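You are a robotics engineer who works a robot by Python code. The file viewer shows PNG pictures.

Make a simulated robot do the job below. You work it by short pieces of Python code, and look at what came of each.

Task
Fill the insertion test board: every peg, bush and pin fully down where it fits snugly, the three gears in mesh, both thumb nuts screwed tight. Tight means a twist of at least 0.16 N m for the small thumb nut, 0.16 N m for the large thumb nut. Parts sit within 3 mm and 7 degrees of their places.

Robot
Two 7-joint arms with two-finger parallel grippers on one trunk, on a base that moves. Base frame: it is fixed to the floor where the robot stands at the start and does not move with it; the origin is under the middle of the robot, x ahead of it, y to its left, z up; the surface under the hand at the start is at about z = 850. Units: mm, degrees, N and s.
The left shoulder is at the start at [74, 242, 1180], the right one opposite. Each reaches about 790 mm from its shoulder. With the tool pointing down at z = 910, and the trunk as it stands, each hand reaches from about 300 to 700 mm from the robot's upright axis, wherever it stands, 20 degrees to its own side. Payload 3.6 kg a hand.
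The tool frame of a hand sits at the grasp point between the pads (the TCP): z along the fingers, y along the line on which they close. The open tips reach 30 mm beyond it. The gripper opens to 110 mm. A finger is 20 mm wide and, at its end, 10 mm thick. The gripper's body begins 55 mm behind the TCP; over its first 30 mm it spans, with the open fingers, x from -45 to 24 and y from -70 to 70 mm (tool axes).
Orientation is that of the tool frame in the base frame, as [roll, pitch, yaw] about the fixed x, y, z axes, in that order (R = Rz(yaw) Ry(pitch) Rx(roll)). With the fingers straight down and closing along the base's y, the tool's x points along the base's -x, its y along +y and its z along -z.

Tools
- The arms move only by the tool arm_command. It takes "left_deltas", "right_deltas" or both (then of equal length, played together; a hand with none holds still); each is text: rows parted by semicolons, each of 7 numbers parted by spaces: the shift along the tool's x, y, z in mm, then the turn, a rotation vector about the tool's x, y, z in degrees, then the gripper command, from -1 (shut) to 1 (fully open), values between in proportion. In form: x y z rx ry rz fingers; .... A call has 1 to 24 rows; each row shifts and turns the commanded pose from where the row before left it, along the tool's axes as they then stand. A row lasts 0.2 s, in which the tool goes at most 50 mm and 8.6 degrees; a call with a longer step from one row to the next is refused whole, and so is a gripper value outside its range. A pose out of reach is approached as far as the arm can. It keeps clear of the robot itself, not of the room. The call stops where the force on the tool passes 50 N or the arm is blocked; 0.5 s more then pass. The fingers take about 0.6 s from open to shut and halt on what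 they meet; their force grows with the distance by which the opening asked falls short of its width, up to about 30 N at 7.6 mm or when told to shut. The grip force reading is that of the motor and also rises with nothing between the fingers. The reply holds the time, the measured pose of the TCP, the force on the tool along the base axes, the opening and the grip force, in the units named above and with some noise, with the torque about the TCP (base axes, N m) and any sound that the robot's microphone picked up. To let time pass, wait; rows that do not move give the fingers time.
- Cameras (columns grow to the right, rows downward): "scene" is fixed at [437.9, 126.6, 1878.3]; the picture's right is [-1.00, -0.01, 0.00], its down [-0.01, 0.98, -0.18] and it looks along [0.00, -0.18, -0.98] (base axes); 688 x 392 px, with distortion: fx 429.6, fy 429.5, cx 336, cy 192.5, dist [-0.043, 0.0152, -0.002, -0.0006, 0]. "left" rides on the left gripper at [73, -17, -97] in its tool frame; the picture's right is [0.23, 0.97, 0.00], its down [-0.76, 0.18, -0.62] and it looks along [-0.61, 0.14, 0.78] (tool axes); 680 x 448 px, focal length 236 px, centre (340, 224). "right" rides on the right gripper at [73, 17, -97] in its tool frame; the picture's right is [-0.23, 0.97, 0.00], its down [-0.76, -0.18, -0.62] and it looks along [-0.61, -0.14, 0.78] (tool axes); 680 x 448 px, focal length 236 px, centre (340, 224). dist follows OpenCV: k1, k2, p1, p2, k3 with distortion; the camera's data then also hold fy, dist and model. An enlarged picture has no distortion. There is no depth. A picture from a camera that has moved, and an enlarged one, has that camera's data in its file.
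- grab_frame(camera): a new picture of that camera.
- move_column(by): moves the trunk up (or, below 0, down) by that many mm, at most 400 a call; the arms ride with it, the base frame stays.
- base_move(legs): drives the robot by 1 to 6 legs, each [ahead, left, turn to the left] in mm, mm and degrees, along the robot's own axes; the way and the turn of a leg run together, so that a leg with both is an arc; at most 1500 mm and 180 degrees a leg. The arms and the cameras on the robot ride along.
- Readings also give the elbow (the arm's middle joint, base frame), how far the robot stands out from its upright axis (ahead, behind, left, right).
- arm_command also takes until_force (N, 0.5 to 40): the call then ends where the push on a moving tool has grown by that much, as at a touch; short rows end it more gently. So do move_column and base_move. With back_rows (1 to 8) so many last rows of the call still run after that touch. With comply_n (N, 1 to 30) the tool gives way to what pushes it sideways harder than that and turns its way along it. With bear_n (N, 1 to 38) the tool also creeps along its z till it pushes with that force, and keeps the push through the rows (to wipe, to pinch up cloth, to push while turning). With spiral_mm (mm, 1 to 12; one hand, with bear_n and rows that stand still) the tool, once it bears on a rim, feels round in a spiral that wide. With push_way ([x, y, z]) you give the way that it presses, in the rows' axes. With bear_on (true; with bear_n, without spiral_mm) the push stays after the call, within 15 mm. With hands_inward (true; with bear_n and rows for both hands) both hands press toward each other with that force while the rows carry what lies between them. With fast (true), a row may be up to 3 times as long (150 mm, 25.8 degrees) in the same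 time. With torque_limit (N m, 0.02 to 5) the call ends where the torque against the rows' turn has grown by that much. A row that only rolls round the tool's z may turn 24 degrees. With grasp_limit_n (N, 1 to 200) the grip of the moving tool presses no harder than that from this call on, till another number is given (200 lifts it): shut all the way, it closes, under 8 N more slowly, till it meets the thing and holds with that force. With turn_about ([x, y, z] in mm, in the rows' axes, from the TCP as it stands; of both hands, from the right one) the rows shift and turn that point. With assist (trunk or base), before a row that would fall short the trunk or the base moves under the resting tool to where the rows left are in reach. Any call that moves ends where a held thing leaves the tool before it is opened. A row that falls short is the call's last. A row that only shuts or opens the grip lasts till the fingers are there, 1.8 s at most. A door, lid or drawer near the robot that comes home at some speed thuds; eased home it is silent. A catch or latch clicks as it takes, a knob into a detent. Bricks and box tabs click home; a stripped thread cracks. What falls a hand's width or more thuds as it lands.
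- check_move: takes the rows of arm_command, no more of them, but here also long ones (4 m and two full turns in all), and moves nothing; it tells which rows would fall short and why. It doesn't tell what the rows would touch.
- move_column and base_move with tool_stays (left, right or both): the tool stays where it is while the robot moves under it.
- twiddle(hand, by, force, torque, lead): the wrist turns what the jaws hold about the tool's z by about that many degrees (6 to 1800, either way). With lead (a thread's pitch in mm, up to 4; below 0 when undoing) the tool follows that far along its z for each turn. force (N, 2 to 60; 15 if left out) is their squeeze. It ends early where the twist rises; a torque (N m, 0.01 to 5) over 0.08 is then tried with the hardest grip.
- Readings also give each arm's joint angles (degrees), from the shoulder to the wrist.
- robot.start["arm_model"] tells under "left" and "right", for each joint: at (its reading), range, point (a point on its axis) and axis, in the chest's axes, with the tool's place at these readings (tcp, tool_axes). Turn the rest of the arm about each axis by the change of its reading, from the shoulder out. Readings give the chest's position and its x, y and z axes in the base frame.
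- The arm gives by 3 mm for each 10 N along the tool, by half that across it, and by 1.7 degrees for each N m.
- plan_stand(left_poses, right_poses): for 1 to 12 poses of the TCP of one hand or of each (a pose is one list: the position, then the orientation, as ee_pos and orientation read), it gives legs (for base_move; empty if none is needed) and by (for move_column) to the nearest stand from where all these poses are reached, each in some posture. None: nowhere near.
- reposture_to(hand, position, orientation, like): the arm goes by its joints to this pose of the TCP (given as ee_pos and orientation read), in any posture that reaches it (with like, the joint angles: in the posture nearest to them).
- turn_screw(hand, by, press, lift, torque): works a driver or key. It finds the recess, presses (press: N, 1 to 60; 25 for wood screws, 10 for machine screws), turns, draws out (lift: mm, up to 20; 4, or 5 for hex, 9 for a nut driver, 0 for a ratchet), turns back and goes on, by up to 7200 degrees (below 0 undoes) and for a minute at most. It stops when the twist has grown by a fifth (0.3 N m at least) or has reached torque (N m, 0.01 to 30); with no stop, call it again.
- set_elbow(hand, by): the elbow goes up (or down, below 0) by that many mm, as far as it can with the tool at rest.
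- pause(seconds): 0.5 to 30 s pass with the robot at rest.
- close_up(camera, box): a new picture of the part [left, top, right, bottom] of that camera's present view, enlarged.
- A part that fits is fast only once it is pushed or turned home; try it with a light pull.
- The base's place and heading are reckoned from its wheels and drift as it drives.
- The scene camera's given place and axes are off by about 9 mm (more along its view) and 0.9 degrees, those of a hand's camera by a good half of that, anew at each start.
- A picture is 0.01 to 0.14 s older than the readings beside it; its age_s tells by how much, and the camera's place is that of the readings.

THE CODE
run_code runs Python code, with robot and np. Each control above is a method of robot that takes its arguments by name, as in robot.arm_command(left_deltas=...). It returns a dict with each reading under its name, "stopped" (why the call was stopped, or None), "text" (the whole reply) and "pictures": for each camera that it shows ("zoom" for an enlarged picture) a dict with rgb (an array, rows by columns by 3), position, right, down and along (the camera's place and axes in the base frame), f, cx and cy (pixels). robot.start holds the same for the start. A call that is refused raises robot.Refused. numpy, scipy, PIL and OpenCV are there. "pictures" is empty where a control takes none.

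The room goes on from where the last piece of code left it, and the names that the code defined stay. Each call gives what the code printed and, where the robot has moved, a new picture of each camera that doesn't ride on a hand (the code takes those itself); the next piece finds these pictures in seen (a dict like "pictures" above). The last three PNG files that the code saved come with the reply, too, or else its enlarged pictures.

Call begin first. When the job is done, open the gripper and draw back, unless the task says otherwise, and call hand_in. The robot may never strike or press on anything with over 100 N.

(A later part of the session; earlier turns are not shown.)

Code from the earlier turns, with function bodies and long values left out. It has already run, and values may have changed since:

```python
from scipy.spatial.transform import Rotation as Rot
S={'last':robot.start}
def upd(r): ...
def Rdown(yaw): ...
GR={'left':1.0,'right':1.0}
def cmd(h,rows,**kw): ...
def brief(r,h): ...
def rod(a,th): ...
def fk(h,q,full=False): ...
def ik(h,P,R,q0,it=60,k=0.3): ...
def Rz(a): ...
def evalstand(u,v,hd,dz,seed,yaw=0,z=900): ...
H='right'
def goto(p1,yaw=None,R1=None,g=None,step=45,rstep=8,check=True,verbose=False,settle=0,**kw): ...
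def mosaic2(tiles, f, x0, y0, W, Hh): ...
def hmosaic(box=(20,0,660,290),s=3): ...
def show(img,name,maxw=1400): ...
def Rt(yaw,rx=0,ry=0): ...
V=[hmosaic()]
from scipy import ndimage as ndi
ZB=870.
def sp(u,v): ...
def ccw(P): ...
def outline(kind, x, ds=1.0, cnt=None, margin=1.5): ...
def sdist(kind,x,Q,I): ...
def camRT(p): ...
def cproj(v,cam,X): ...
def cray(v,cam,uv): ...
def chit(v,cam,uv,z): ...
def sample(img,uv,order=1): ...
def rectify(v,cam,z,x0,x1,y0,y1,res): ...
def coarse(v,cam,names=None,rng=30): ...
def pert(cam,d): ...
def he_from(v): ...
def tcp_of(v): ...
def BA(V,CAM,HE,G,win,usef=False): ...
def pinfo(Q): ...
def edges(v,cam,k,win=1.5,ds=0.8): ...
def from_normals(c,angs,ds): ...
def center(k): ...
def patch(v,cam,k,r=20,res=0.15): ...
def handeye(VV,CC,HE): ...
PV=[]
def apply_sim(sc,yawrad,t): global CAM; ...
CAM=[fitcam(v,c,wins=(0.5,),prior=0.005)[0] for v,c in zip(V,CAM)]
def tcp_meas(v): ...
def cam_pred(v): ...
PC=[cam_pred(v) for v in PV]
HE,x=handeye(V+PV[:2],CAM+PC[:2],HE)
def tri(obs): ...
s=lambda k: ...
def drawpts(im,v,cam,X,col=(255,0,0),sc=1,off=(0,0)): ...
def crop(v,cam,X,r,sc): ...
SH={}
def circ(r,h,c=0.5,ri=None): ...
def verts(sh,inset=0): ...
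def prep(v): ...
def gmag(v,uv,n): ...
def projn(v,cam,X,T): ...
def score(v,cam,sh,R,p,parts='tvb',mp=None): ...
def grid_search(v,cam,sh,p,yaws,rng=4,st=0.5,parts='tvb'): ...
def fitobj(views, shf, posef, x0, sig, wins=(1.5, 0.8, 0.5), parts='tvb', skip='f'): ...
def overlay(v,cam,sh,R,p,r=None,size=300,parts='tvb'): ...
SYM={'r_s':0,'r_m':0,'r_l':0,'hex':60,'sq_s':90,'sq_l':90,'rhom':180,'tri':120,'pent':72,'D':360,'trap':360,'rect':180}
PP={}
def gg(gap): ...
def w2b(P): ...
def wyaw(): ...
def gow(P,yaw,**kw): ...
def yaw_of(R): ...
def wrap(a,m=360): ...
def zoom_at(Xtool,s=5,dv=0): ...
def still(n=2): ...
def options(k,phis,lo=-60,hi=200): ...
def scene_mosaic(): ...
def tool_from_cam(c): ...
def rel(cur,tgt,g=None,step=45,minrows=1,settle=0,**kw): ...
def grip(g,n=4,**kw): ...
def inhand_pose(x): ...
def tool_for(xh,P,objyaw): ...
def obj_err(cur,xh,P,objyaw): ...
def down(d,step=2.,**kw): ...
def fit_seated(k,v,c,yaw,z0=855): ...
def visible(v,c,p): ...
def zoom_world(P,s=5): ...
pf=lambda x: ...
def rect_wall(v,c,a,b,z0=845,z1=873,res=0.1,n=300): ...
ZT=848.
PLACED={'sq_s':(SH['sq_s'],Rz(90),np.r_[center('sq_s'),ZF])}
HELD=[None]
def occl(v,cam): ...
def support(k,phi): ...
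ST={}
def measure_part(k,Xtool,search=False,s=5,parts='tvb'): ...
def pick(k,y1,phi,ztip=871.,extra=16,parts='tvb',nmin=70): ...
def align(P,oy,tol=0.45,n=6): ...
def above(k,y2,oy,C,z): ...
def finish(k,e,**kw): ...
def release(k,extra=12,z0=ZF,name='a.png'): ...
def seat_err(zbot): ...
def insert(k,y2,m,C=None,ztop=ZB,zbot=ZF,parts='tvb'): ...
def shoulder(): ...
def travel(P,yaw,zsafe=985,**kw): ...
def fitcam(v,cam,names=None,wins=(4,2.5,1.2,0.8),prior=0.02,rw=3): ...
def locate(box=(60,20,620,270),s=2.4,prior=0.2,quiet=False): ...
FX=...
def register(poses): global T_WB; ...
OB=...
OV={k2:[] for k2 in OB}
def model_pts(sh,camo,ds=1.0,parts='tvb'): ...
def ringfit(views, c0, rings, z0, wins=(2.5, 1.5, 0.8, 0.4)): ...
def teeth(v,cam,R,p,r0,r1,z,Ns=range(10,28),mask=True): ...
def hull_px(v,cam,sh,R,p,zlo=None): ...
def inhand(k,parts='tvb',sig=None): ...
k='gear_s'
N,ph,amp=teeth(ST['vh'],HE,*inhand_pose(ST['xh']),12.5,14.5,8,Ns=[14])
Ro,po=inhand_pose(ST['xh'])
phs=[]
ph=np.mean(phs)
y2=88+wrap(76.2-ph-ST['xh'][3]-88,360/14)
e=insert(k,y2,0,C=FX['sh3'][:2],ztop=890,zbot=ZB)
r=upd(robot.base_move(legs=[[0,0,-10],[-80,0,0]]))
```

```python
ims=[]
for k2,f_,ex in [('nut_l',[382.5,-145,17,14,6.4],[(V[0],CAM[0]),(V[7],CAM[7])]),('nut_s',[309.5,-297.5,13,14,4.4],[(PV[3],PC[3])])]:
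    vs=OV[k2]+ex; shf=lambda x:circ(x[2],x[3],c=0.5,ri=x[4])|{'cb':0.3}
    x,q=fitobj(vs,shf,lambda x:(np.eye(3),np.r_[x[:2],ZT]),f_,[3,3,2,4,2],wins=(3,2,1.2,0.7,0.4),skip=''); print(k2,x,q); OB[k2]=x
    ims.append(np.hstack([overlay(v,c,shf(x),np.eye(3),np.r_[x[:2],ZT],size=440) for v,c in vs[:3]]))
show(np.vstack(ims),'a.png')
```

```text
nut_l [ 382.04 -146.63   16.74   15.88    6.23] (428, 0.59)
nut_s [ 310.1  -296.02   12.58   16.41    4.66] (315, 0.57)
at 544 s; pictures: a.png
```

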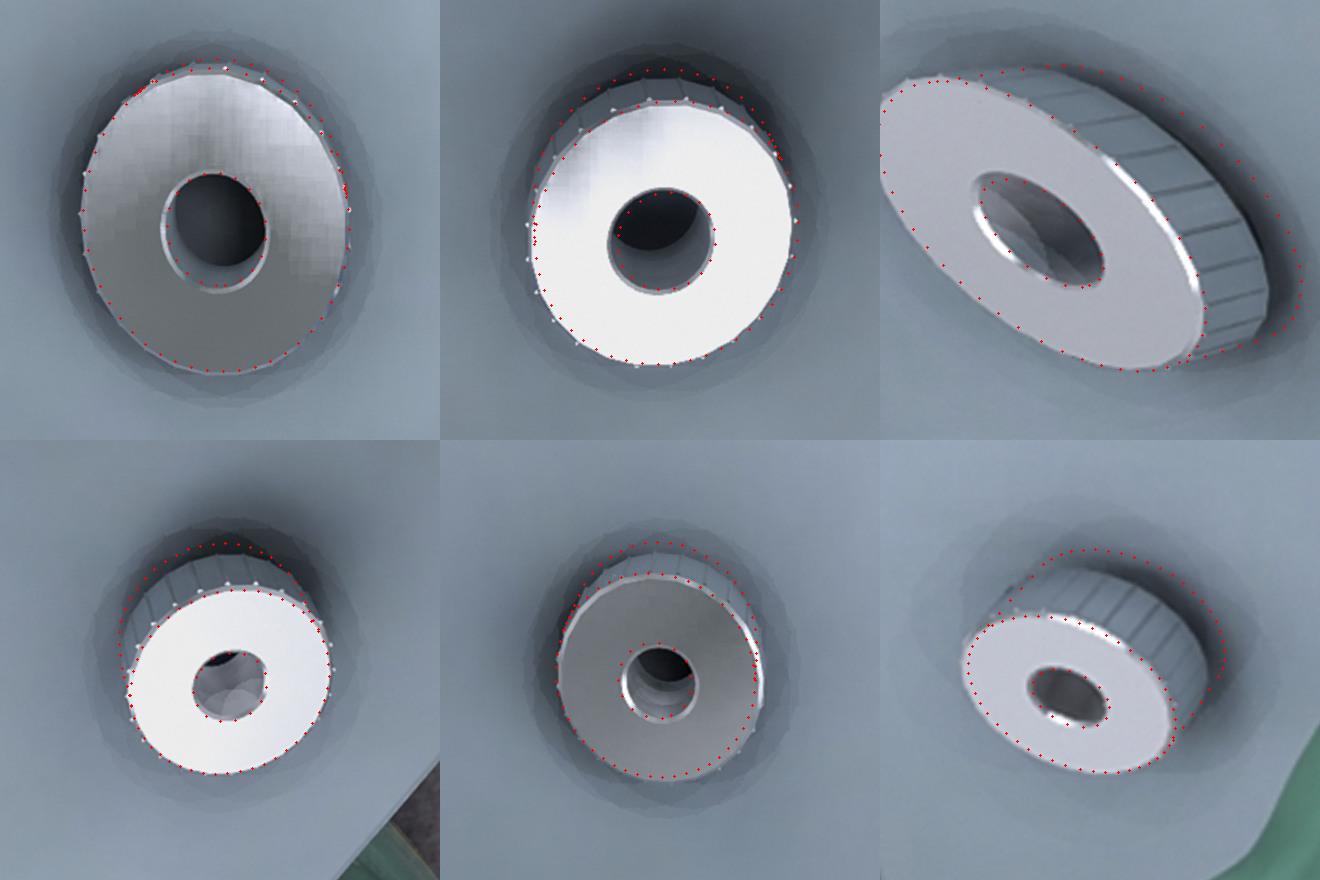

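```python
for k2,f_,ex in [('nut_l',[382.3,-146.2,16.9,16,6.5],[(V[0],CAM[0]),(V[7],CAM[7])]),('nut_s',[310,-296.2,12.9,16,4.6],[(PV[3],PC[3])])]:
    shf=lambda x:circ(x[2],x[3],c=0.6,ri=x[4])|{'cb':5.5}
    for v,c in OV[k2]+ex[:1]:
        x,q=fitobj([(v,c)],shf,lambda x:(np.eye(3),np.r_[x[:2],ZT]),f_,[3,3,1,.01,1],wins=(1.5,0.7,0.4),skip='',parts='tb'); print(k2,x,q)
SH['nut_l']=circ(16.9,16,c=0.6,ri=6.5)|{'cb':5.5}; SH['nut_s']=circ(12.9,16,c=0.6,ri=4.6)|{'cb':5.5}
for k2 in ['nut_l','nut_s']: SYM[k2]=0; PP[k2]=np.r_[OB[k2][:2],0]
k='nut_l'; pick(k,100,0,ztip=854.,parts='tb',nmin=60); show(np.hstack(ST['ims']),'a.png')
```

```text
nut_l [ 382.27 -146.85   16.97   16.      6.31] (101, 0.25)
nut_l [ 382.75 -146.66   16.8    16.      6.46] (106, 0.4)
nut_l [ 381.71 -146.61   16.85   16.      6.42] (112, 0.46)
nut_s [ 310.03 -296.19   12.93   16.      4.8 ] (96, 0.25)
nut_s [ 310.79 -295.67   12.98   16.      4.34] (97, 0.21)
nut_s [ 309.38 -296.12   13.08   16.      4.61] (92, 0.42)
  part nut_l [ 382.36 -145.68    0.    848.02] moved [0.32 0.94 0.  ] (108, 0.4)
  part nut_l [ 382.26 -146.27    0.    848.58] moved [-0.1  -0.58 -0.  ] (109, 0.54)
right t 552.1 pos [382.2, -145.6, 882.9] ori [-179.8, 0.2, -80.0] F [-1.5, 0.1, 1.3] M [-0.02, 0.01, 0.0] gap 32.9 gf 29.4 stop: None
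  in hand [   0.97   -0.34   33.53 -100.     -0.01   -0.16] vs [   0.     -0.2    33.73 -100.      0.      0.  ] (109, 0.54)
Traceback (most recent call last):
  File "code69", line 8, in <module>
    k='nut_l'; pick(k,100,0,ztip=854.,parts='tb',nmin=60); show(np.hstack(ST['ims']),'a.png')
               ~~~~^^^^^^^^^^^^^^^^^^^^^^^^^^^^^^^^^^^^^^
  File "code40", line 70, in pick
    return inhand(k,parts=parts)
  File "code62", line 18, in inhand
    if q[0]<35 or q[1]>0.5: show(np.hstack(ST['ims'][-4:]),'a.png'); raise RuntimeError('poor in-hand fit')
                                                                     ^^^^^^^^^^^^^^^^^^^^^^^^^^^^^^^^^^^^^^
RuntimeError: poor in-hand fit
at 554 s; pictures: scene, a.png
```

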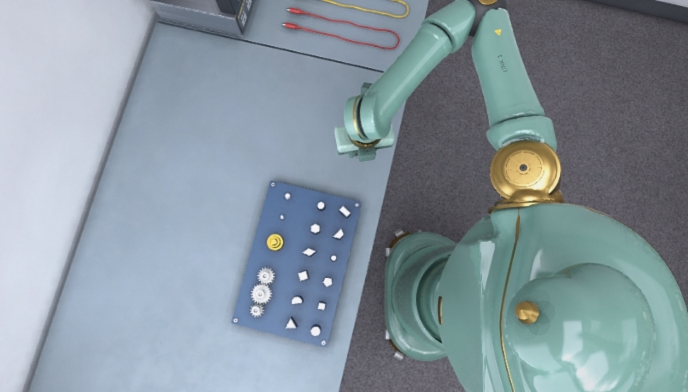

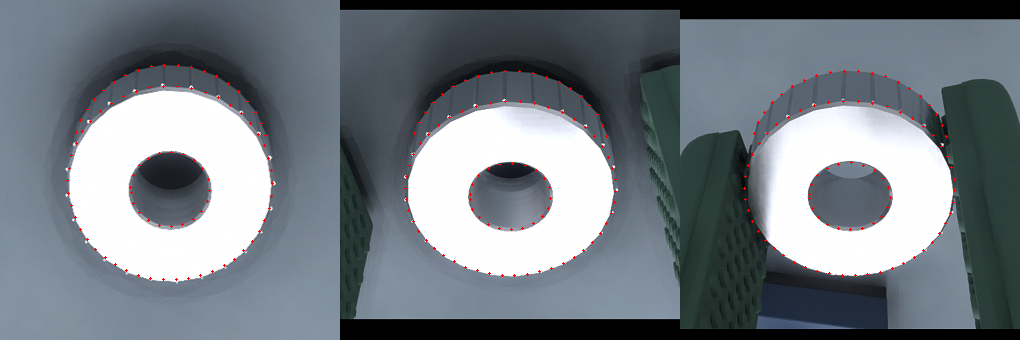

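```python
SH['nut_l']['ri']=6.75; SH['nut_s']['ri']=4.75
def inhand(k,parts='tvb',sig=None):
    if not ST.get('biased') is ST['x0']:
        ST['x0'][2]+=-0.5; ST['x0'][1]-=0.2; ST['biased']=ST['x0']
    v=zoom_at([0,0,ST['x0'][2]-SH[k]['h']/2],s=5); ST['vh']=v
    xh,q=fitobj([(v,HE)],lambda x:SH[k],inhand_pose,ST['x0'],sig or [2,1,0.5,.01,0.2,0.4],wins=(2,1.2,0.7,0.4),skip='',parts=parts)
    print('  in hand',xh,'vs',ST['x0'],q); ST['xh']=xh; HELD[0]=(SH[k],*inhand_pose(xh))
    ST['ims'].append(overlay(v,HE,SH[k],*inhand_pose(xh),size=340,parts=parts))
    if q[0]<35 or q[1]>0.7: show(np.hstack(ST['ims'][-4:]),'a.png'); raise RuntimeError('poor in-hand fit')
    return xh
def nut_on(k,stud,y2=195):
    C=FX[stud][:2]; oy=y2+ST['xh'][3]; ST.update(oy=oy,C=C)
    above(k,y2,oy,C,905); inhand(k,parts='tb'); align(np.r_[C,886],oy,tol=0.45,n=8)
    r=down(12,step=1,until_force=4); print(r['stopped']); r=still(3); brief(r,H); print(r["right joints allow a turn about the tool's z of"])
    return seat_err(ZB)
e=nut_on(k,'stud_l'); show(zoom_at([0,0,30],s=4),'a.png')
```

```text
in hand [   1.03   -0.27   33.45 -100.     -0.03    0.08] vs [   0.     -0.2    33.73 -100.      0.      0.  ] (101, 0.28)
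  loc d [ 0.12  0.23 -0.17] [ 0.02 -0.02  0.01] 10 327 0.048
  err [-1.86 -1.96 19.88] [-0.04 -0.3  -0.01]
  loc d [-0.83  0.96 -0.39] [ 0.01 -0.02  0.03] 7 230 0.049
  err [-0.22 -0.56 -0.81] [-0.04  0.3  -0.05]
  loc d [-1.17  0.63  0.15] [ 0.03 -0.02  0.01] 8 297 0.05
  err [-0.39  0.76 -0.41] [-0.01 -0.14 -0.04]
  loc d [-0.32  0.41 -0.49] [ 0.02 -0.03  0.05] 8 286 0.048
  err [ 0.05 -0.22 -0.09] [-0.03 -0.11 -0.04]
stopped in row 11 (right hand): the force on the tool changed by as much as was asked; the commanded pose now lies on the row's line, as far along as the tool got
right t 563.4 pos [549.4, -53.1, 911.5] ori [-180.0, 0.0, 15.0] F [1.7, 0.2, -1.7] M [0.02, -0.01, 0.02] gap 32.9 gf 30.2 stop: None
[290.0, -80.0]
  loc d [-1.45 -0.53 -0.18] [ 0.03 -0.03  0.  ] 7 240 0.05
  seated err [0.08 0.1  7.74] [ 0.   -0.11 -0.  ]
at 563 s; pictures: scene, a.png
```

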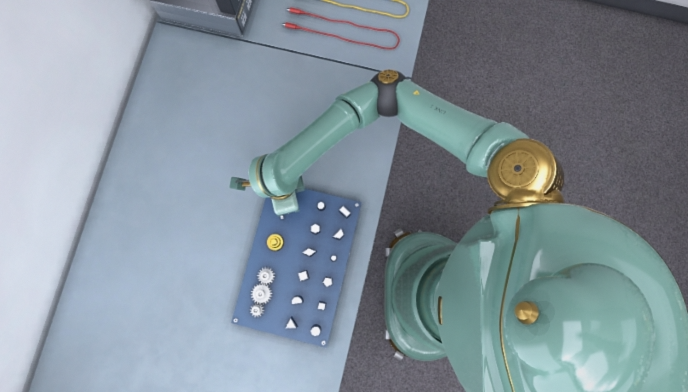

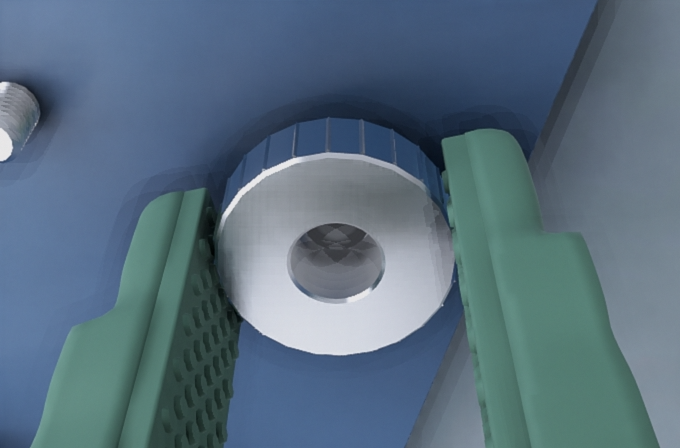

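```python
def turn(deg,about,**kw):
    n=int(np.ceil(abs(deg)/8)); r=cmd(H,[[0,0,0,0,0,deg/n,GR[H]]]*n,turn_about=[float(a) for a in about],**kw); brief(r,H); return r
def nut_err():
    cur,vb,cb=locate(quiet=True); Ro,po=inhand_pose(ST['xh']); e=cur[0]+cur[1]@po-np.r_[ST['C'],ZB]; print('  nut',e,'yaw',round(yaw_of(cur[1]),1),'axis',(cur[1]@Ro)[:2,2]*57.3); return e
for i in range(2):
    r=turn(130,ST['xh'][:3],bear_n=3,torque_limit=0.2); nut_err()
    if r['stopped']: break
show(zoom_at([0,0,30],s=4),'a.png')
```

```text
right t 567.2 pos [548.9, -52.4, 911.0] ori [180.0, -0.1, -115.3] F [-0.8, -0.3, 3.5] M [0.02, 0.0, 0.03] gap 32.9 gf 30.2 stop: None
  nut [ 0.06 -1.08 10.44] yaw 64.7 axis [0.06 0.07]
right t 571.1 pos [550.9, -54.0, 910.4] ori [-179.8, 0.0, 114.6] F [-2.2, -0.5, 3.5] M [0.01, 0.0, 0.01] gap 32.9 gf 30.1 stop: None
  nut [-0.11  0.12  6.45] yaw -65.5 axis [ 0.15 -0.09]
at 571 s; pictures: scene, a.png
```

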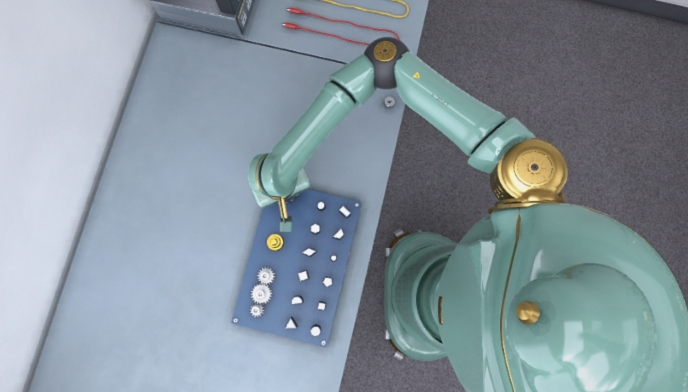

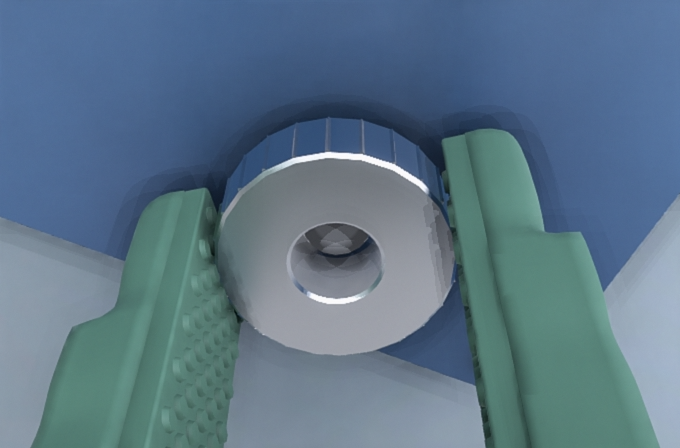

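```python
def center_on(C,z,yaw,tol=0.35,n=8):
    tg=(np.r_[C,z],Rdown(yaw))
    for i in range(n):
        cur,vb,cb=locate(quiet=True); pr=tool_from_cam(cam_pred(vb)); e=cur[0]-tg[0]; a=np.degrees(Rot.from_matrix(cur[1]@tg[1].T).as_rotvec()); print('  c',e,a,'vs reading',cur[0]-pr[0])
        if np.linalg.norm(e[:2])<tol and abs(e[2])<1.0 and np.abs(a[:2]).max()<0.4: return
        rel(cur,tg,settle=2)
grip(gg(46),3); HELD[0]=None; PLACED[k]=(SH[k],np.eye(3),np.r_[ST['C'],ZB+4])
r=cmd(H,[[0,0,0,0,0,-22.5,GR[H]]]*10+[[0]*6+[GR[H]]]); brief(r,H)
center_on(ST['C'],ZB+6.45+35.0,160)
r=upd(robot.twiddle(hand=H,by=720,force=15,lead=1.75)); print(r['text'])
show(zoom_at([0,0,30],s=4),'a.png')
```

```text
right t 575.2 pos [550.2, -54.4, 908.7] ori [-180.0, 0.5, -19.9] F [0.9, 1.2, -0.3] M [0.01, -0.02, -0.01] gap 45.8 gf 0.2 stop: None
  c [ 0.7  -0.7  -2.82] [0.14 0.43 0.09] vs reading [ 0.49 -0.3  -0.32]
  c [-0.48 -0.69 -0.19] [ 0.16 -0.14  0.01] vs reading [-0.48  0.69 -0.36]
  c [ 0.38  0.36 -0.17] [ 0.15 -0.15 -0.01] vs reading [-0.48 -0.57 -0.92]
  c [-0.41 -0.21  0.  ] [-0.24 -0.04 -0.36] vs reading [-0.03  0.78 -0.13]
  c [-0.04 -0.26  0.4 ] [-0.18  0.04  0.14] vs reading [-0.08  0.85 -0.49]
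clock: 616.6
left_ee_pos: [352.8, 577.7, 1103.0]
left_orientation: [179.9, -0.1, 79.9]
left_force: [0.0, 0.2, -0.3]
left_mean force: [-0.06, 0.08, -0.05]
left_moment: [0.0, -0.02, -0.02]
left_finger_gap: 109.8
left_finger_force: 0.1
left_joint angles: [139.9, 91.4, -103.7, 133.9, 164.2, -141.8, 1.4]
left_elbow: [147.4, 753.2, 1188.5]
right_ee_pos: [550.2, -53.0, 910.1]
right_orientation: [-179.9, -0.2, 159.3]
right_force: [0.1, -0.1, -0.6]
right_mean force: [-0.53, -0.03, -0.47]
right_moment: [0.0, 0.02, -0.01]
right_finger_gap: 51.5
right_finger_force: 0.1
right_joint angles: [88.6, 48.1, -89.9, 99.1, 113.4, -101.0, 103.0]
right_elbow: [349.3, -259.1, 1138.0]
trunk travel left (down, up): [-293.0, 470.0]
robot x, y, heading: [50.7, 199.9, -0.3]
stands out: [557.0, 321.0, 621.0, 520.0]
chest position: [104.6, 197.2, 1179.1]
chest axes: [[0.9881, -0.0046, -0.1539], [0.0047, 1.0, -0.0001], [0.1539, -0.0007, 0.9881]]
fingers rolled: 720.0
strokes: 5
at 617 s; pictures: scene, a.png
```

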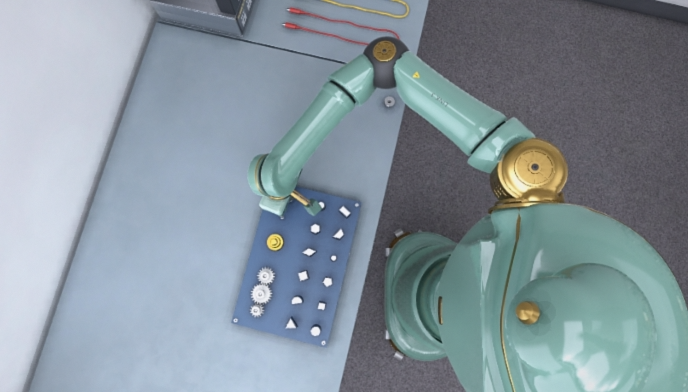

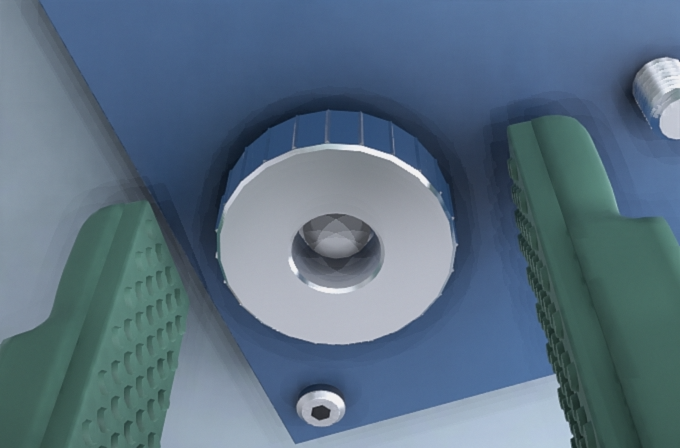

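```python
def nut_z(k,z0):
    cur,vb,cb=locate(quiet=True); v=zoom_world(np.r_[ST['C'],z0+12],5)
    x,q=fitobj([(v,cb)],lambda x:SH[k],lambda x:(np.eye(3),x),np.r_[ST['C'],z0],[.05,.05,3],wins=(2,1.2,0.7,0.4),parts='tb',skip=''); print('  nut z',x,q,'tool',cur[0]-np.r_[ST['C'],0]); return overlay(v,cb,SH[k],np.eye(3),x,size=440,parts='tb')
GR[H]=gg(46); im1=nut_z(k,873)
r=cmd(H,[[0,0,0,0,0,-22.5,GR[H]]]*8+[[0]*6+[GR[H]]]); brief(r,H)
center_on(ST['C'],ZB+3+35.5,160)
r=upd(robot.twiddle(hand=H,by=1000,force=15,lead=1.75,torque=0.25)); print(r['text'].split('chest axes')[-1]); brief(r,H)
im2=nut_z(k,870.5); show(np.hstack([im1,im2]),'a.png')
```

```text
nut z [549.41 -54.24 872.55] (111, 0.41) tool [  0.75   0.16 909.51]
right t 618.9 pos [550.4, -53.3, 910.0] ori [179.9, 0.4, -20.5] F [0.1, -0.5, -0.7] M [-0.01, 0.0, -0.02] gap 46.4 gf 0.1 stop: None
  c [ 0.08 -0.23  0.27] [-0.02  0.44 -0.41] vs reading [-0.67 -0.39 -0.71]
  c [ 0.17 -0.08  0.28] [-0.03 -0.05 -0.39] vs reading [-0.74  0.39 -0.95]
: [[0.9881, -0.0046, -0.1539], [0.0047, 1.0, 0.0], [0.1539, -0.0007, 0.9881]]
fingers rolled: 466.0
strokes: 5
stopped: the twist at the wrist rose to the torque asked for
right t 655.0 pos [549.8, -52.6, 908.5] ori [179.9, -0.2, -128.4] F [-0.1, -0.4, -0.2] M [-0.01, 0.02, 0.01] gap 51.0 gf 0.0 stop: the twist at the wrist rose to the torque asked for
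  nut z [549.41 -54.25 869.96] (82, 0.56) tool [ -1.31   0.5  908.84]
at 655 s; pictures: scene, a.png
```

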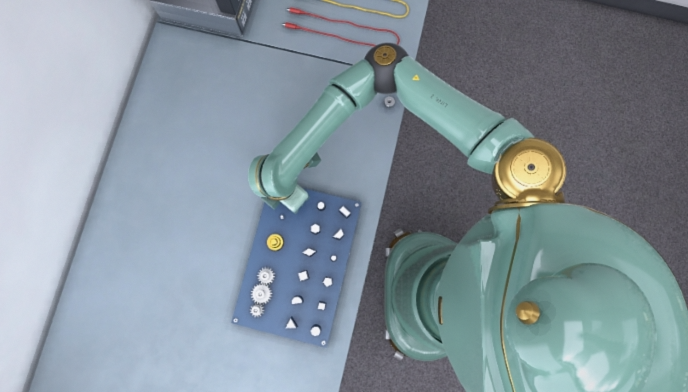

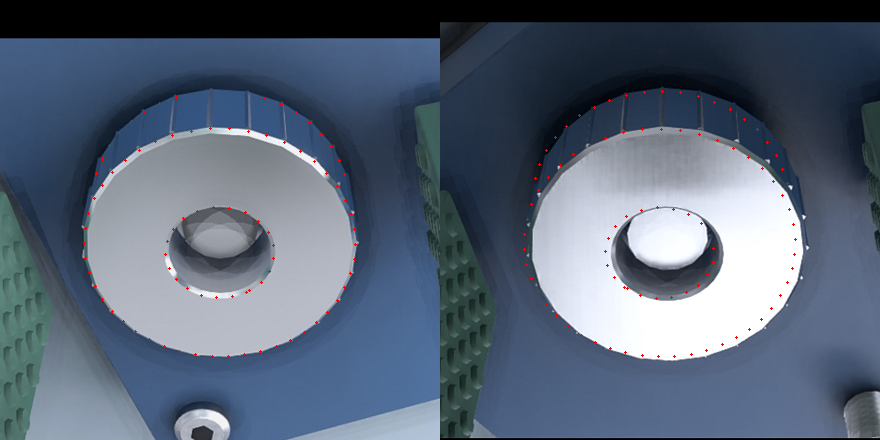

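```python
GR[H]=gg(44)
r=cmd(H,[[0,0,0,0,0,-22,GR[H]]]*5+[[0]*6+[GR[H]]]); center_on(ST['C'],ZB+36.5,160)
def mz(n=4):
    M=[upd(robot.pause(seconds=0.5))[H+'_moment'][2] for i in range(n)]; return np.mean(M)
m0=mz(); r=grip(-1,5); brief(r,H); print('m0',m0,'gripped',mz())
def tighten(target,maxdeg=25,st=1.0):
    tot=0
    while tot<maxdeg:
        r=cmd(H,[[0,0,0,0,0,st,-1],[0]*6+[-1]],torque_limit=0.3); tot+=st; m=mz(3)-m0; print(tot,round(m,3),S['last'][H+'_orientation'][2],S['last'][H+'_force'],r['stopped'],[l for l in r['text'].split('\n') if 'sound' in l or 'hear' in l])
        if m>=target or r['stopped']: break
        st=1.0 if m<target-0.1 else 0.5
    return m
tighten(0.24)
```

```text
c [-0.56  0.11  0.01] [-0.37  0.07  1.91] vs reading [-0.8  -0.11 -1.02]
  c [0.04 0.04 0.57] [ 0.16  0.18 -0.08] vs reading [ 0.01 -0.55 -0.31]
right t 660.8 pos [550.1, -52.9, 908.7] ori [-179.9, -0.1, -20.1] F [-1.7, -1.1, 0.9] M [-0.05, 0.0, -0.01] gap 33.1 gf 30.2 stop: None
m0 0.0175 gripped -0.015
1.0 0.216 -20.8 [-1.0, -0.8, 1.4] None []
1.5 0.159 -21.3 [1.1, -0.4, 1.1] None []
2.0 0.202 -21.6 [-1.5, -1.3, 1.3] None []
2.5 0.169 -22.2 [-0.7, -0.2, 1.1] None []
3.0 0.136 -22.7 [2.7, 0.2, 1.0] None []
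4.0 0.123 -24.0 [1.4, -0.6, 1.9] None []
5.0 0.116 -24.8 [2.1, -0.9, 1.1] None []
6.0 0.182 -25.8 [-0.7, -1.0, 0.6] None []
6.5 0.209 -26.6 [-1.2, -0.3, 1.5] None []
7.0 0.156 -26.6 [-0.4, -0.6, 1.2] None []
7.5 0.163 -27.2 [1.8, -0.3, 1.9] None []
8.0 0.199 -27.7 [1.9, -0.6, 1.4] None []
8.5 0.202 -28.5 [0.1, 0.3, 0.5] None []
9.0 0.219 -28.8 [-0.4, -0.3, 1.1] None []
9.5 0.209 -29.3 [2.8, -0.8, 1.9] None []
10.0 0.226 -29.9 [-1.5, 0.5, 1.4] None []
10.5 0.232 -30.5 [-0.1, -0.1, 1.2] None []
11.0 0.216 -30.6 [-1.6, 0.3, 1.0] None []
11.5 0.242 -31.0 [-0.2, -0.6, 1.1] None []
at 701 s; pictures: scene, 1535_zoom.png, 1536_zoom.png, 1537_zoom.png
```

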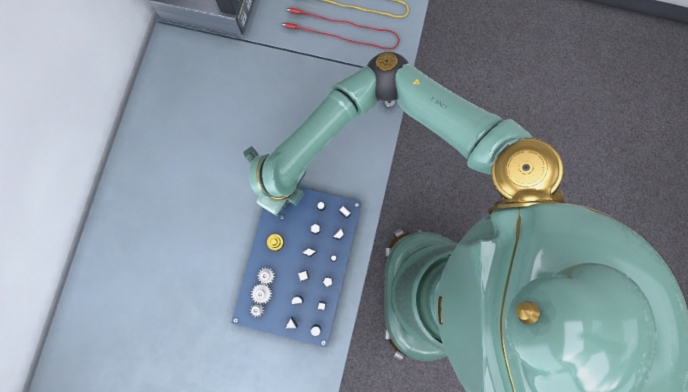

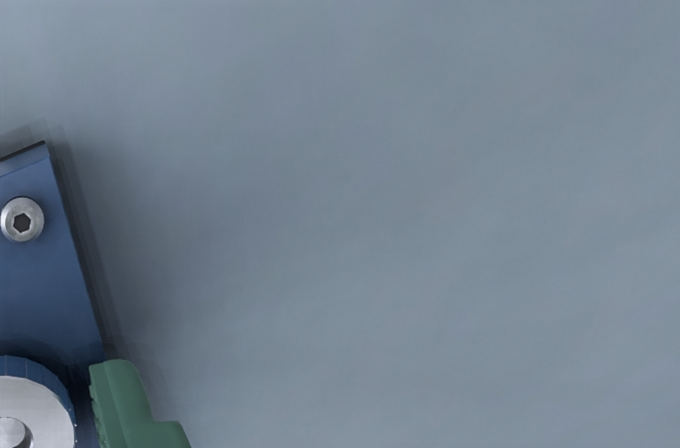

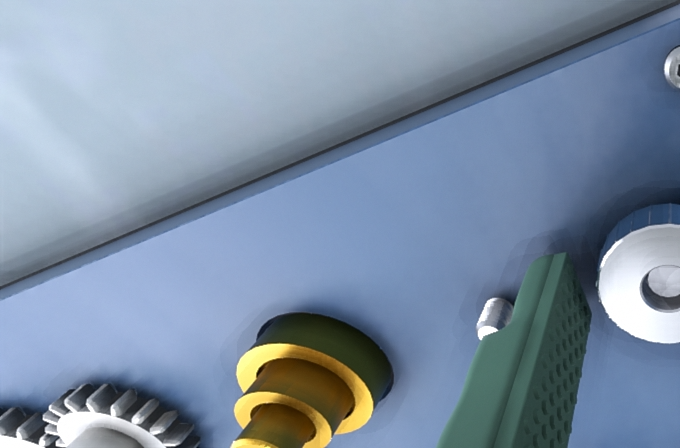

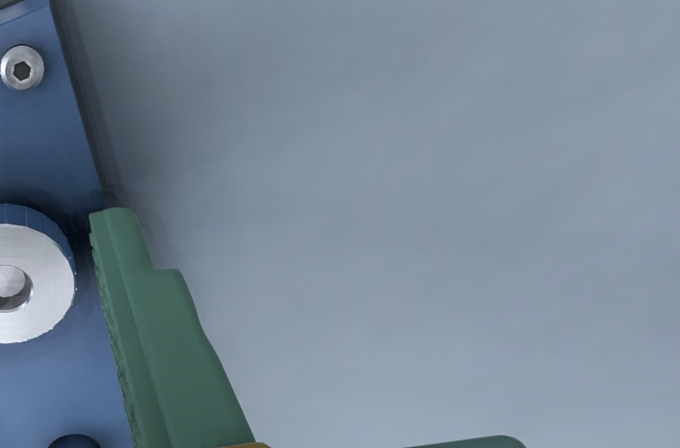

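```python
def knurl(r0=16.9,zt=None):
    v=zoom_at([0,0,28],s=6); x,q=fitobj([(v,HE)],lambda x:SH[k],inhand_pose,[0,0,zt or 37,0,0,0],[1,1,1.5,.01,.1,.1],wins=(2,1.2,0.7,0.4),skip='',parts='tb')
    Ro,po=inhand_pose(x); a=np.radians(np.arange(140,235,0.1)); X=np.array([np.c_[r0*np.cos(a),r0*np.sin(a),np.full(len(a),z)] for z in np.arange(15,6,-0.1)])@Ro.T+po
    I=sample(v['rgb'].astype(np.float32),cproj(v,HE,X)); P=I.mean((0,2)); P=np.abs(P-ndi.gaussian_filter1d(P,15))
    F=(P*np.exp(24j*a)).sum(); return np.degrees(np.angle(F))/24,np.clip(np.nan_to_num(I)*1.6,0,255).astype(np.uint8)
ims=[]
ph,im=knurl(); ims.append(im); print('phase in tool',ph,S['last'][H+'_orientation'][2])
for i in range(3):
    r=cmd(H,[[0,0,0,0,0,1,-1]]*3,torque_limit=0.15); m1=r[H+'_moment'][2]; m=mz(3); ph,im=knurl(); ims.append(im); print(m1,round(m,3),'phase in tool',round(ph,2),S['last'][H+'_orientation'][2],r['stopped'])
    if m>0.32 or r['stopped']: break
show(np.vstack(ims),'a.png')
```

```text
phase in tool -3.5582222340186322 -31.0
0.34 0.24 phase in tool -2.93 -34.3 None
0.3 0.253 phase in tool -2.7 -37.0 None
0.23 0.233 phase in tool 0.7 -40.1 None
at 708 s; pictures: scene, a.png
```

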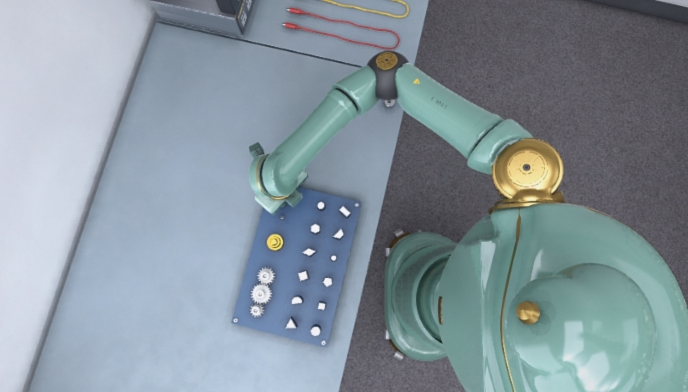

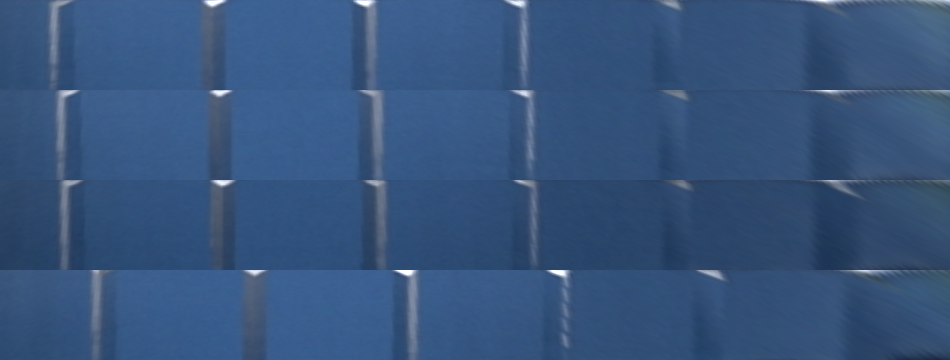

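```python
grip(gg(46),3); PLACED[k]=(SH[k],np.eye(3),np.r_[ST['C'],ZB]); down(-45,step=15)
k='nut_s'; pick(k,20,0,ztip=854.,parts='tb',nmin=60)
e=nut_on(k,'stud_s',y2=167); show(np.hstack(ST['ims']),'b.png'); show(zoom_at([0,0,30],s=3),'a.png')
```

```text
part nut_s [ 311.04 -296.57    0.    848.09] moved [ 0.93 -0.55  0.  ] (100, 0.37)
  part nut_s [ 310.24 -296.56   -0.    848.42] moved [-0.8   0.01 -0.  ] (98, 0.33)
right t 718.7 pos [308.7, -297.1, 886.3] ori [-180.0, 0.1, -159.8] F [-0.5, 0.5, -0.4] M [0.05, -0.01, 0.03] gap 24.6 gf 29.7 stop: None
  in hand [ -0.02  -0.25  35.82 -20.     0.03   0.08] vs [  0.   -0.2  36.  -20.    0.    0. ] (76, 0.21)
  in hand [  0.03  -0.25  35.63 -20.     0.01   0.02] vs [  0.   -0.2  36.  -20.    0.    0. ] (85, 0.23)
  loc d [-1.19 -0.35 -0.18] [ 0.02 -0.05  0.03] 7 333 0.064
  err [-0.97 -0.45 21.88] [ 0.36 -0.28 -0.12]
  loc d [0.68 1.04 3.39] [0.01 0.   0.  ] 3 208 0.071
  err [1.27 1.54 3.42] [-0.17  0.33  0.39]
  loc d [ 0.09 -0.14 -0.14] [-0.01 -0.03  0.07] 4 204 0.06
  err [-1.15 -1.58 -4.24] [-0.15 -0.18 -0.14]
  loc d [-0.48  0.16 -0.22] [-0.02 -0.01  0.06] 4 206 0.064
  err [ 0.08 -0.76 -0.43] [ 0.3  -0.1  -0.14]
  loc d [-0.57 -0.48 -0.35] [-0.01 -0.03  0.03] 4 210 0.055
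  err [-0.48  0.34 -0.05] [-0.17 -0.08 -0.11]
  loc d [-0.68  0.26 -0.02] [ 0.02 -0.03 -0.01] 4 207 0.056
  err [ 0.09 -0.56  0.54] [-0.2   0.4   0.42]
  loc d [-1.15  0.07 -0.16] [ 0.04 -0.04  0.07] 4 205 0.059
  err [ 0.45 -0.33 -0.19] [ 0.33 -0.01 -0.11]
  loc d [-1.3   0.22  0.16] [-0.01 -0.03  0.03] 4 204 0.07
  err [-0.17  0.43 -0.96] [-0.23  0.05 -0.09]
  loc d [-0.7   0.23 -0.57] [-0.05 -0.01  0.01] 4 202 0.053
  err [-0.63  0.44  0.57] [-0.15 -0.05 -0.11]
None
right t 734.6 pos [560.8, -4.0, 912.8] ori [179.9, 0.1, -13.1] F [-1.4, -0.8, -1.6] M [-0.01, 0.03, 0.06] gap 24.6 gf 30.2 stop: None
[260.0, -100.0]
  loc d [-0.06  0.27 -0.58] [-0.01 -0.02  0.03] 4 189 0.045
  seated err [ 0.11 -0.21  5.54] [-0.17  0.08 -0.11]
at 735 s; pictures: scene, b.png, a.png
```

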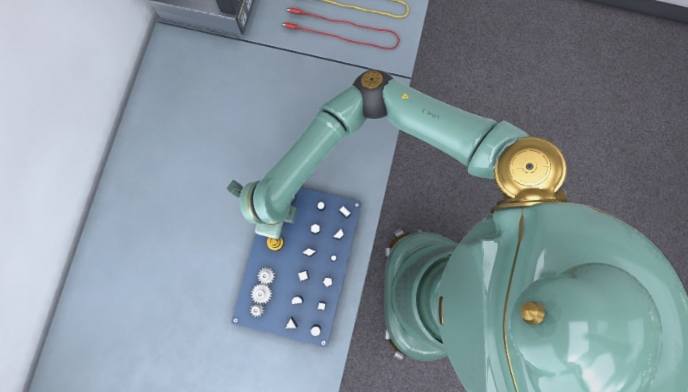

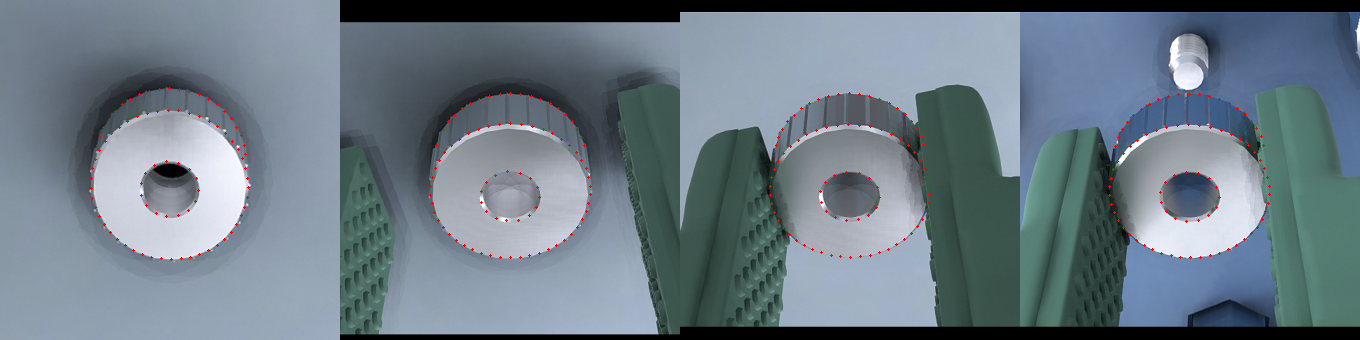

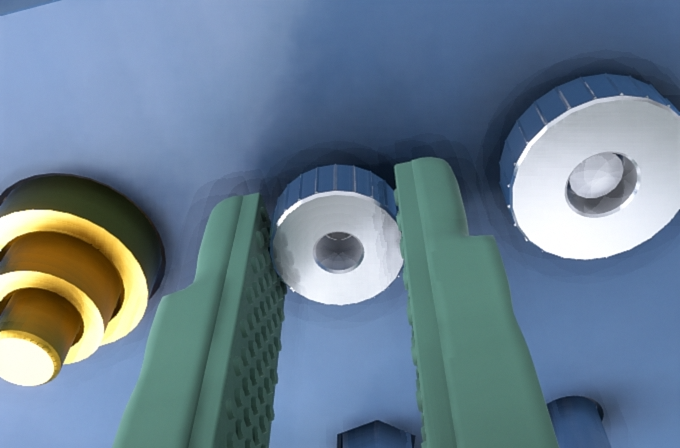

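```python
def stroke(deg=220,tl=0.14):
    n=int(np.ceil(deg/11)); y0=S['last'][H+'_orientation'][2]
    r=cmd(H,[[0,0,0,0,0,deg/n,-1]]*n,bear_n=2.5,torque_limit=tl); brief(r,H); return r,(y0-r[H+'_orientation'][2])%360
def back(deg):
    grip(gg(33),3); n=int(np.ceil(deg/22)); r=cmd(H,[[0,0,0,0,0,-deg/n,GR[H]]]*n+[[0]*6+[GR[H]]],until_force=8) ; return r
r,d=stroke(); print(d)
HELD[0]=None; PLACED[k]=(SH[k],np.eye(3),np.r_[ST['C'],ZB+3])
r=back(d); brief(r,H)
show(nut_z(k,875),'a.png')
```

```text
right t 739.1 pos [561.1, -3.2, 911.2] ori [-180.0, 0.1, 127.0] F [-1.4, -0.9, 1.4] M [-0.02, 0.01, 0.03] gap 24.6 gf 30.1 stop: None
219.9
right t 742.5 pos [561.5, -4.2, 910.7] ori [-179.8, 0.2, -12.8] F [0.8, 0.3, 0.7] M [-0.01, -0.02, -0.01] gap 32.8 gf 0.0 stop: None
  nut z [560.54  -5.25 874.25] (99, 0.36) tool [ -0.51   0.64 908.97]
at 742 s; pictures: scene, a.png
```

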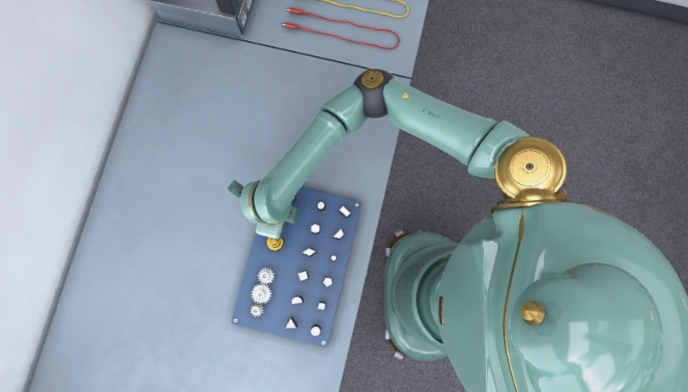

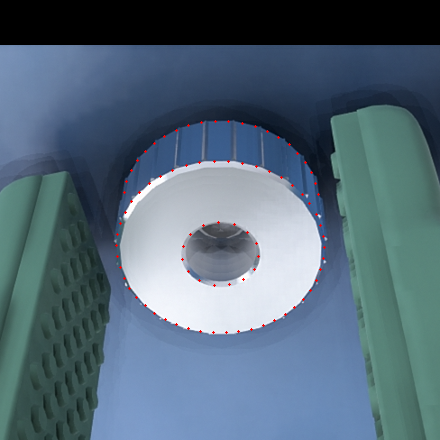

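```python
zn=874.5; tot=0
for i in range(8):
    center_on(ST['C'],max(zn,ZB)+35.5,167,tol=0.7,n=3)
    grip(-1,4); r,d=stroke(); tot+=d; zn-=d/360*1.25; print(i,d,tot,zn)
    if r['stopped']: break
    r=back(d)
    if r['stopped']: brief(r,H); break
print(r['text'].split('right_ee_pos')[-1]); show(zoom_at([0,0,30],s=3),'a.png')
```

```text
c [-0.53  0.62 -1.06] [0.29 0.06 0.21] vs reading [-0.76 -0.03 -0.86]
  c [1.72 1.07 2.65] [-0.2   0.14 -0.23] vs reading [0.7  0.82 0.95]
  c [-1.26 -1.1  -2.88] [-0.14 -0.46 -0.27] vs reading [-0.57 -0.42 -0.1 ]
right t 750.3 pos [561.7, -2.9, 911.4] ori [-180.0, -0.4, 127.0] F [-4.1, -0.4, 2.1] M [0.0, -0.06, 0.04] gap 24.8 gf 30.0 stop: None
0 220.2 220.2 873.7354166666667
  c [ 0.52  0.28 -0.53] [0.1  0.18 0.7 ] vs reading [-0.1   0.31 -0.6 ]
right t 760.3 pos [560.8, -4.2, 909.6] ori [-179.9, -0.3, 127.4] F [-4.0, -0.4, 1.4] M [0.0, -0.05, 0.01] gap 24.6 gf 30.2 stop: None
1 219.9 440.1 872.971875
  c [1.48 0.68 2.18] [0.07 0.32 0.45] vs reading [0.56 0.77 2.34]
  c [-0.96 -0.27 -3.62] [-0.04 -0.21 -0.07] vs reading [-0.5  -0.39 -0.19]
  c [-0.69 -0.34 -0.12] [ 0.01 -0.13 -0.07] vs reading [-1.13  0.83 -1.61]
right t 771.5 pos [561.1, -5.5, 909.5] ori [-179.9, -0.1, 126.8] F [-1.4, -1.3, 3.7] M [-0.02, -0.02, 0.03] gap 24.6 gf 29.5 stop: None
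2 220.2 660.3 872.2072916666666
  c [ 1.73  0.35 -0.42] [-0.09  0.22  0.29] vs reading [-0.31  0.39 -0.1 ]
  c [-0.69 -0.93 -0.34] [ 0.45  0.16 -0.19] vs reading [-0.27 -0.94 -0.09]
  c [-0.71  0.37  0.03] [-0.07 -0.24 -0.17] vs reading [-0.04 -0.08 -0.2 ]
right t 783.9 pos [560.6, -3.7, 909.3] ori [-179.8, -0.1, 127.4] F [-3.8, -0.8, 2.4] M [-0.02, 0.02, 0.05] gap 24.7 gf 30.0 stop: None
3 219.9 880.1999999999999 871.4437499999999
  c [-0.03  0.03 -1.7 ] [-0.21  0.05  0.36] vs reading [-0.44  1.25 -0.99]
  c [ 0.07 -0.03  1.03] [-0.16 -0.05  0.1 ] vs reading [-1.    0.29  0.02]
  c [-0.16  0.38 -0.54] [ 0.1   0.04 -0.25] vs reading [-1.3   0.59  0.11]
right t 795.2 pos [560.2, -4.6, 906.9] ori [-180.0, 0.1, 126.6] F [-1.4, -3.2, 2.3] M [-0.07, -0.01, 0.03] gap 25.1 gf 29.7 stop: None
4 220.1 1100.3 870.6795138888888
  c [-0.7   0.43 -1.12] [ 0.35  0.   -0.02] vs reading [-0.34  0.45 -1.2 ]
  c [1.96 1.05 3.38] [-0.28  0.05 -0.14] vs reading [0.76 1.61 2.61]
  c [-0.73  0.02 -0.01] [ 0.19  0.06 -0.16] vs reading [0.72 0.79 2.29]
right t 805.3 pos [560.6, -4.7, 902.9] ori [180.0, 0.4, -126.7] F [-0.2, -0.5, 1.1] M [-0.02, 0.05, -0.13] gap 24.9 gf 30.4 stop: stopped in row 12 (right hand): the torque grew by the amount asked; the commanded pose is now the measured one
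5 114.0 1214.3 870.2836805555554
: [560.6, -4.7, 902.9]
right_orientation: [180.0, 0.4, -126.7]
right_force: [-0.2, -0.5, 1.1]
right_moment: [-0.02, 0.05, -0.13]
right_finger_gap: 24.9
right_finger_force: 30.4
right_joint angles: [85.1, 40.0, -87.3, 95.0, 110.9, -102.1, 33.3]
right_elbow: [370.7, -224.8, 1121.7]
right joints allow a turn about the tool's z of: [160.0, -210.0]
trunk travel left (down, up): [-299.0, 464.0]
robot x, y, heading: [50.6, 199.8, -0.3]
stands out: [571.0, 321.0, 621.0, 487.0]
chest position: [103.2, 198.3, 1186.1]
chest axes: [[0.9888, -0.0051, -0.1491], [0.0051, 1.0, 0.0], [0.1491, -0.0008, 0.9888]]
stopped in row 12 (right hand): the torque grew by the amount asked; the commanded pose is now the measured one
at 805 s; pictures: scene, a.png
```

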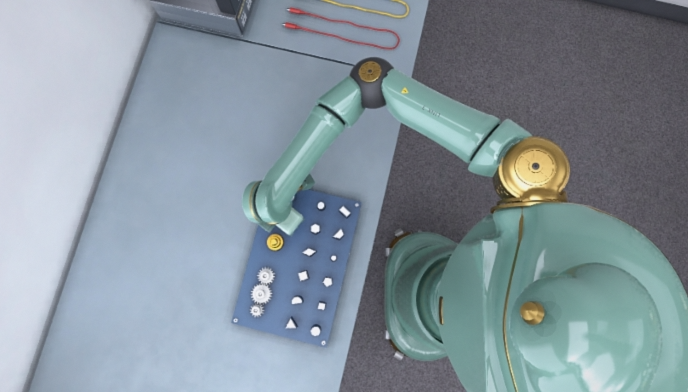

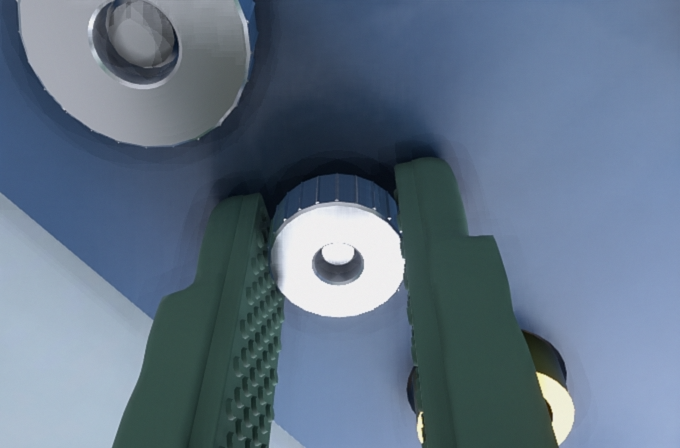

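```python
ims=[]
ph,im=knurl(12.9,33); ims.append(im); print('phase in tool',ph,S['last'][H+'_orientation'][2])
for i in range(10):
    r=cmd(H,[[0,0,0,0,0,1,-1]]*(2 if i else 1)); m1=r[H+'_moment'][2]; m=mz(3); ph,im=knurl(12.9,33); ims.append(im); print(m1,round(m,3),'phase in tool',round(ph,2),S['last'][H+'_orientation'][2],S['last'][H+'_force'],r['stopped'],r['text'].split('chest axes')[-1].split('\n')[1:])
    if m>0.235 or r['stopped']: break
show(np.vstack(ims),'a.png')
```

```text
phase in tool 2.9578679335892244 -126.7
0.14 0.077 phase in tool 3.23 -126.9 [-2.9, -1.9, -0.7] None []
0.15 0.113 phase in tool 4.55 -129.1 [-1.8, 0.1, 0.0] None []
0.14 0.13 phase in tool 5.32 -131.1 [-1.0, 0.1, 2.0] None []
0.2 0.137 phase in tool 6.03 -132.9 [-0.7, 0.3, -0.7] None []
0.17 0.133 phase in tool 6.98 -135.1 [-2.8, -0.1, -0.3] None []
0.22 0.157 phase in tool -7.24 -136.9 [2.4, -0.6, 1.9] None []
0.18 0.19 phase in tool -6.86 -138.9 [2.3, -1.5, 2.2] None []
0.24 0.153 phase in tool -6.27 -140.9 [1.3, -3.9, 1.8] None []
0.25 0.207 phase in tool -5.63 -143.0 [-1.1, 0.7, 0.0] None []
0.22 0.163 phase in tool -3.9 -144.8 [1.6, -1.1, -0.2] None []
at 826 s; pictures: scene, a.png
```

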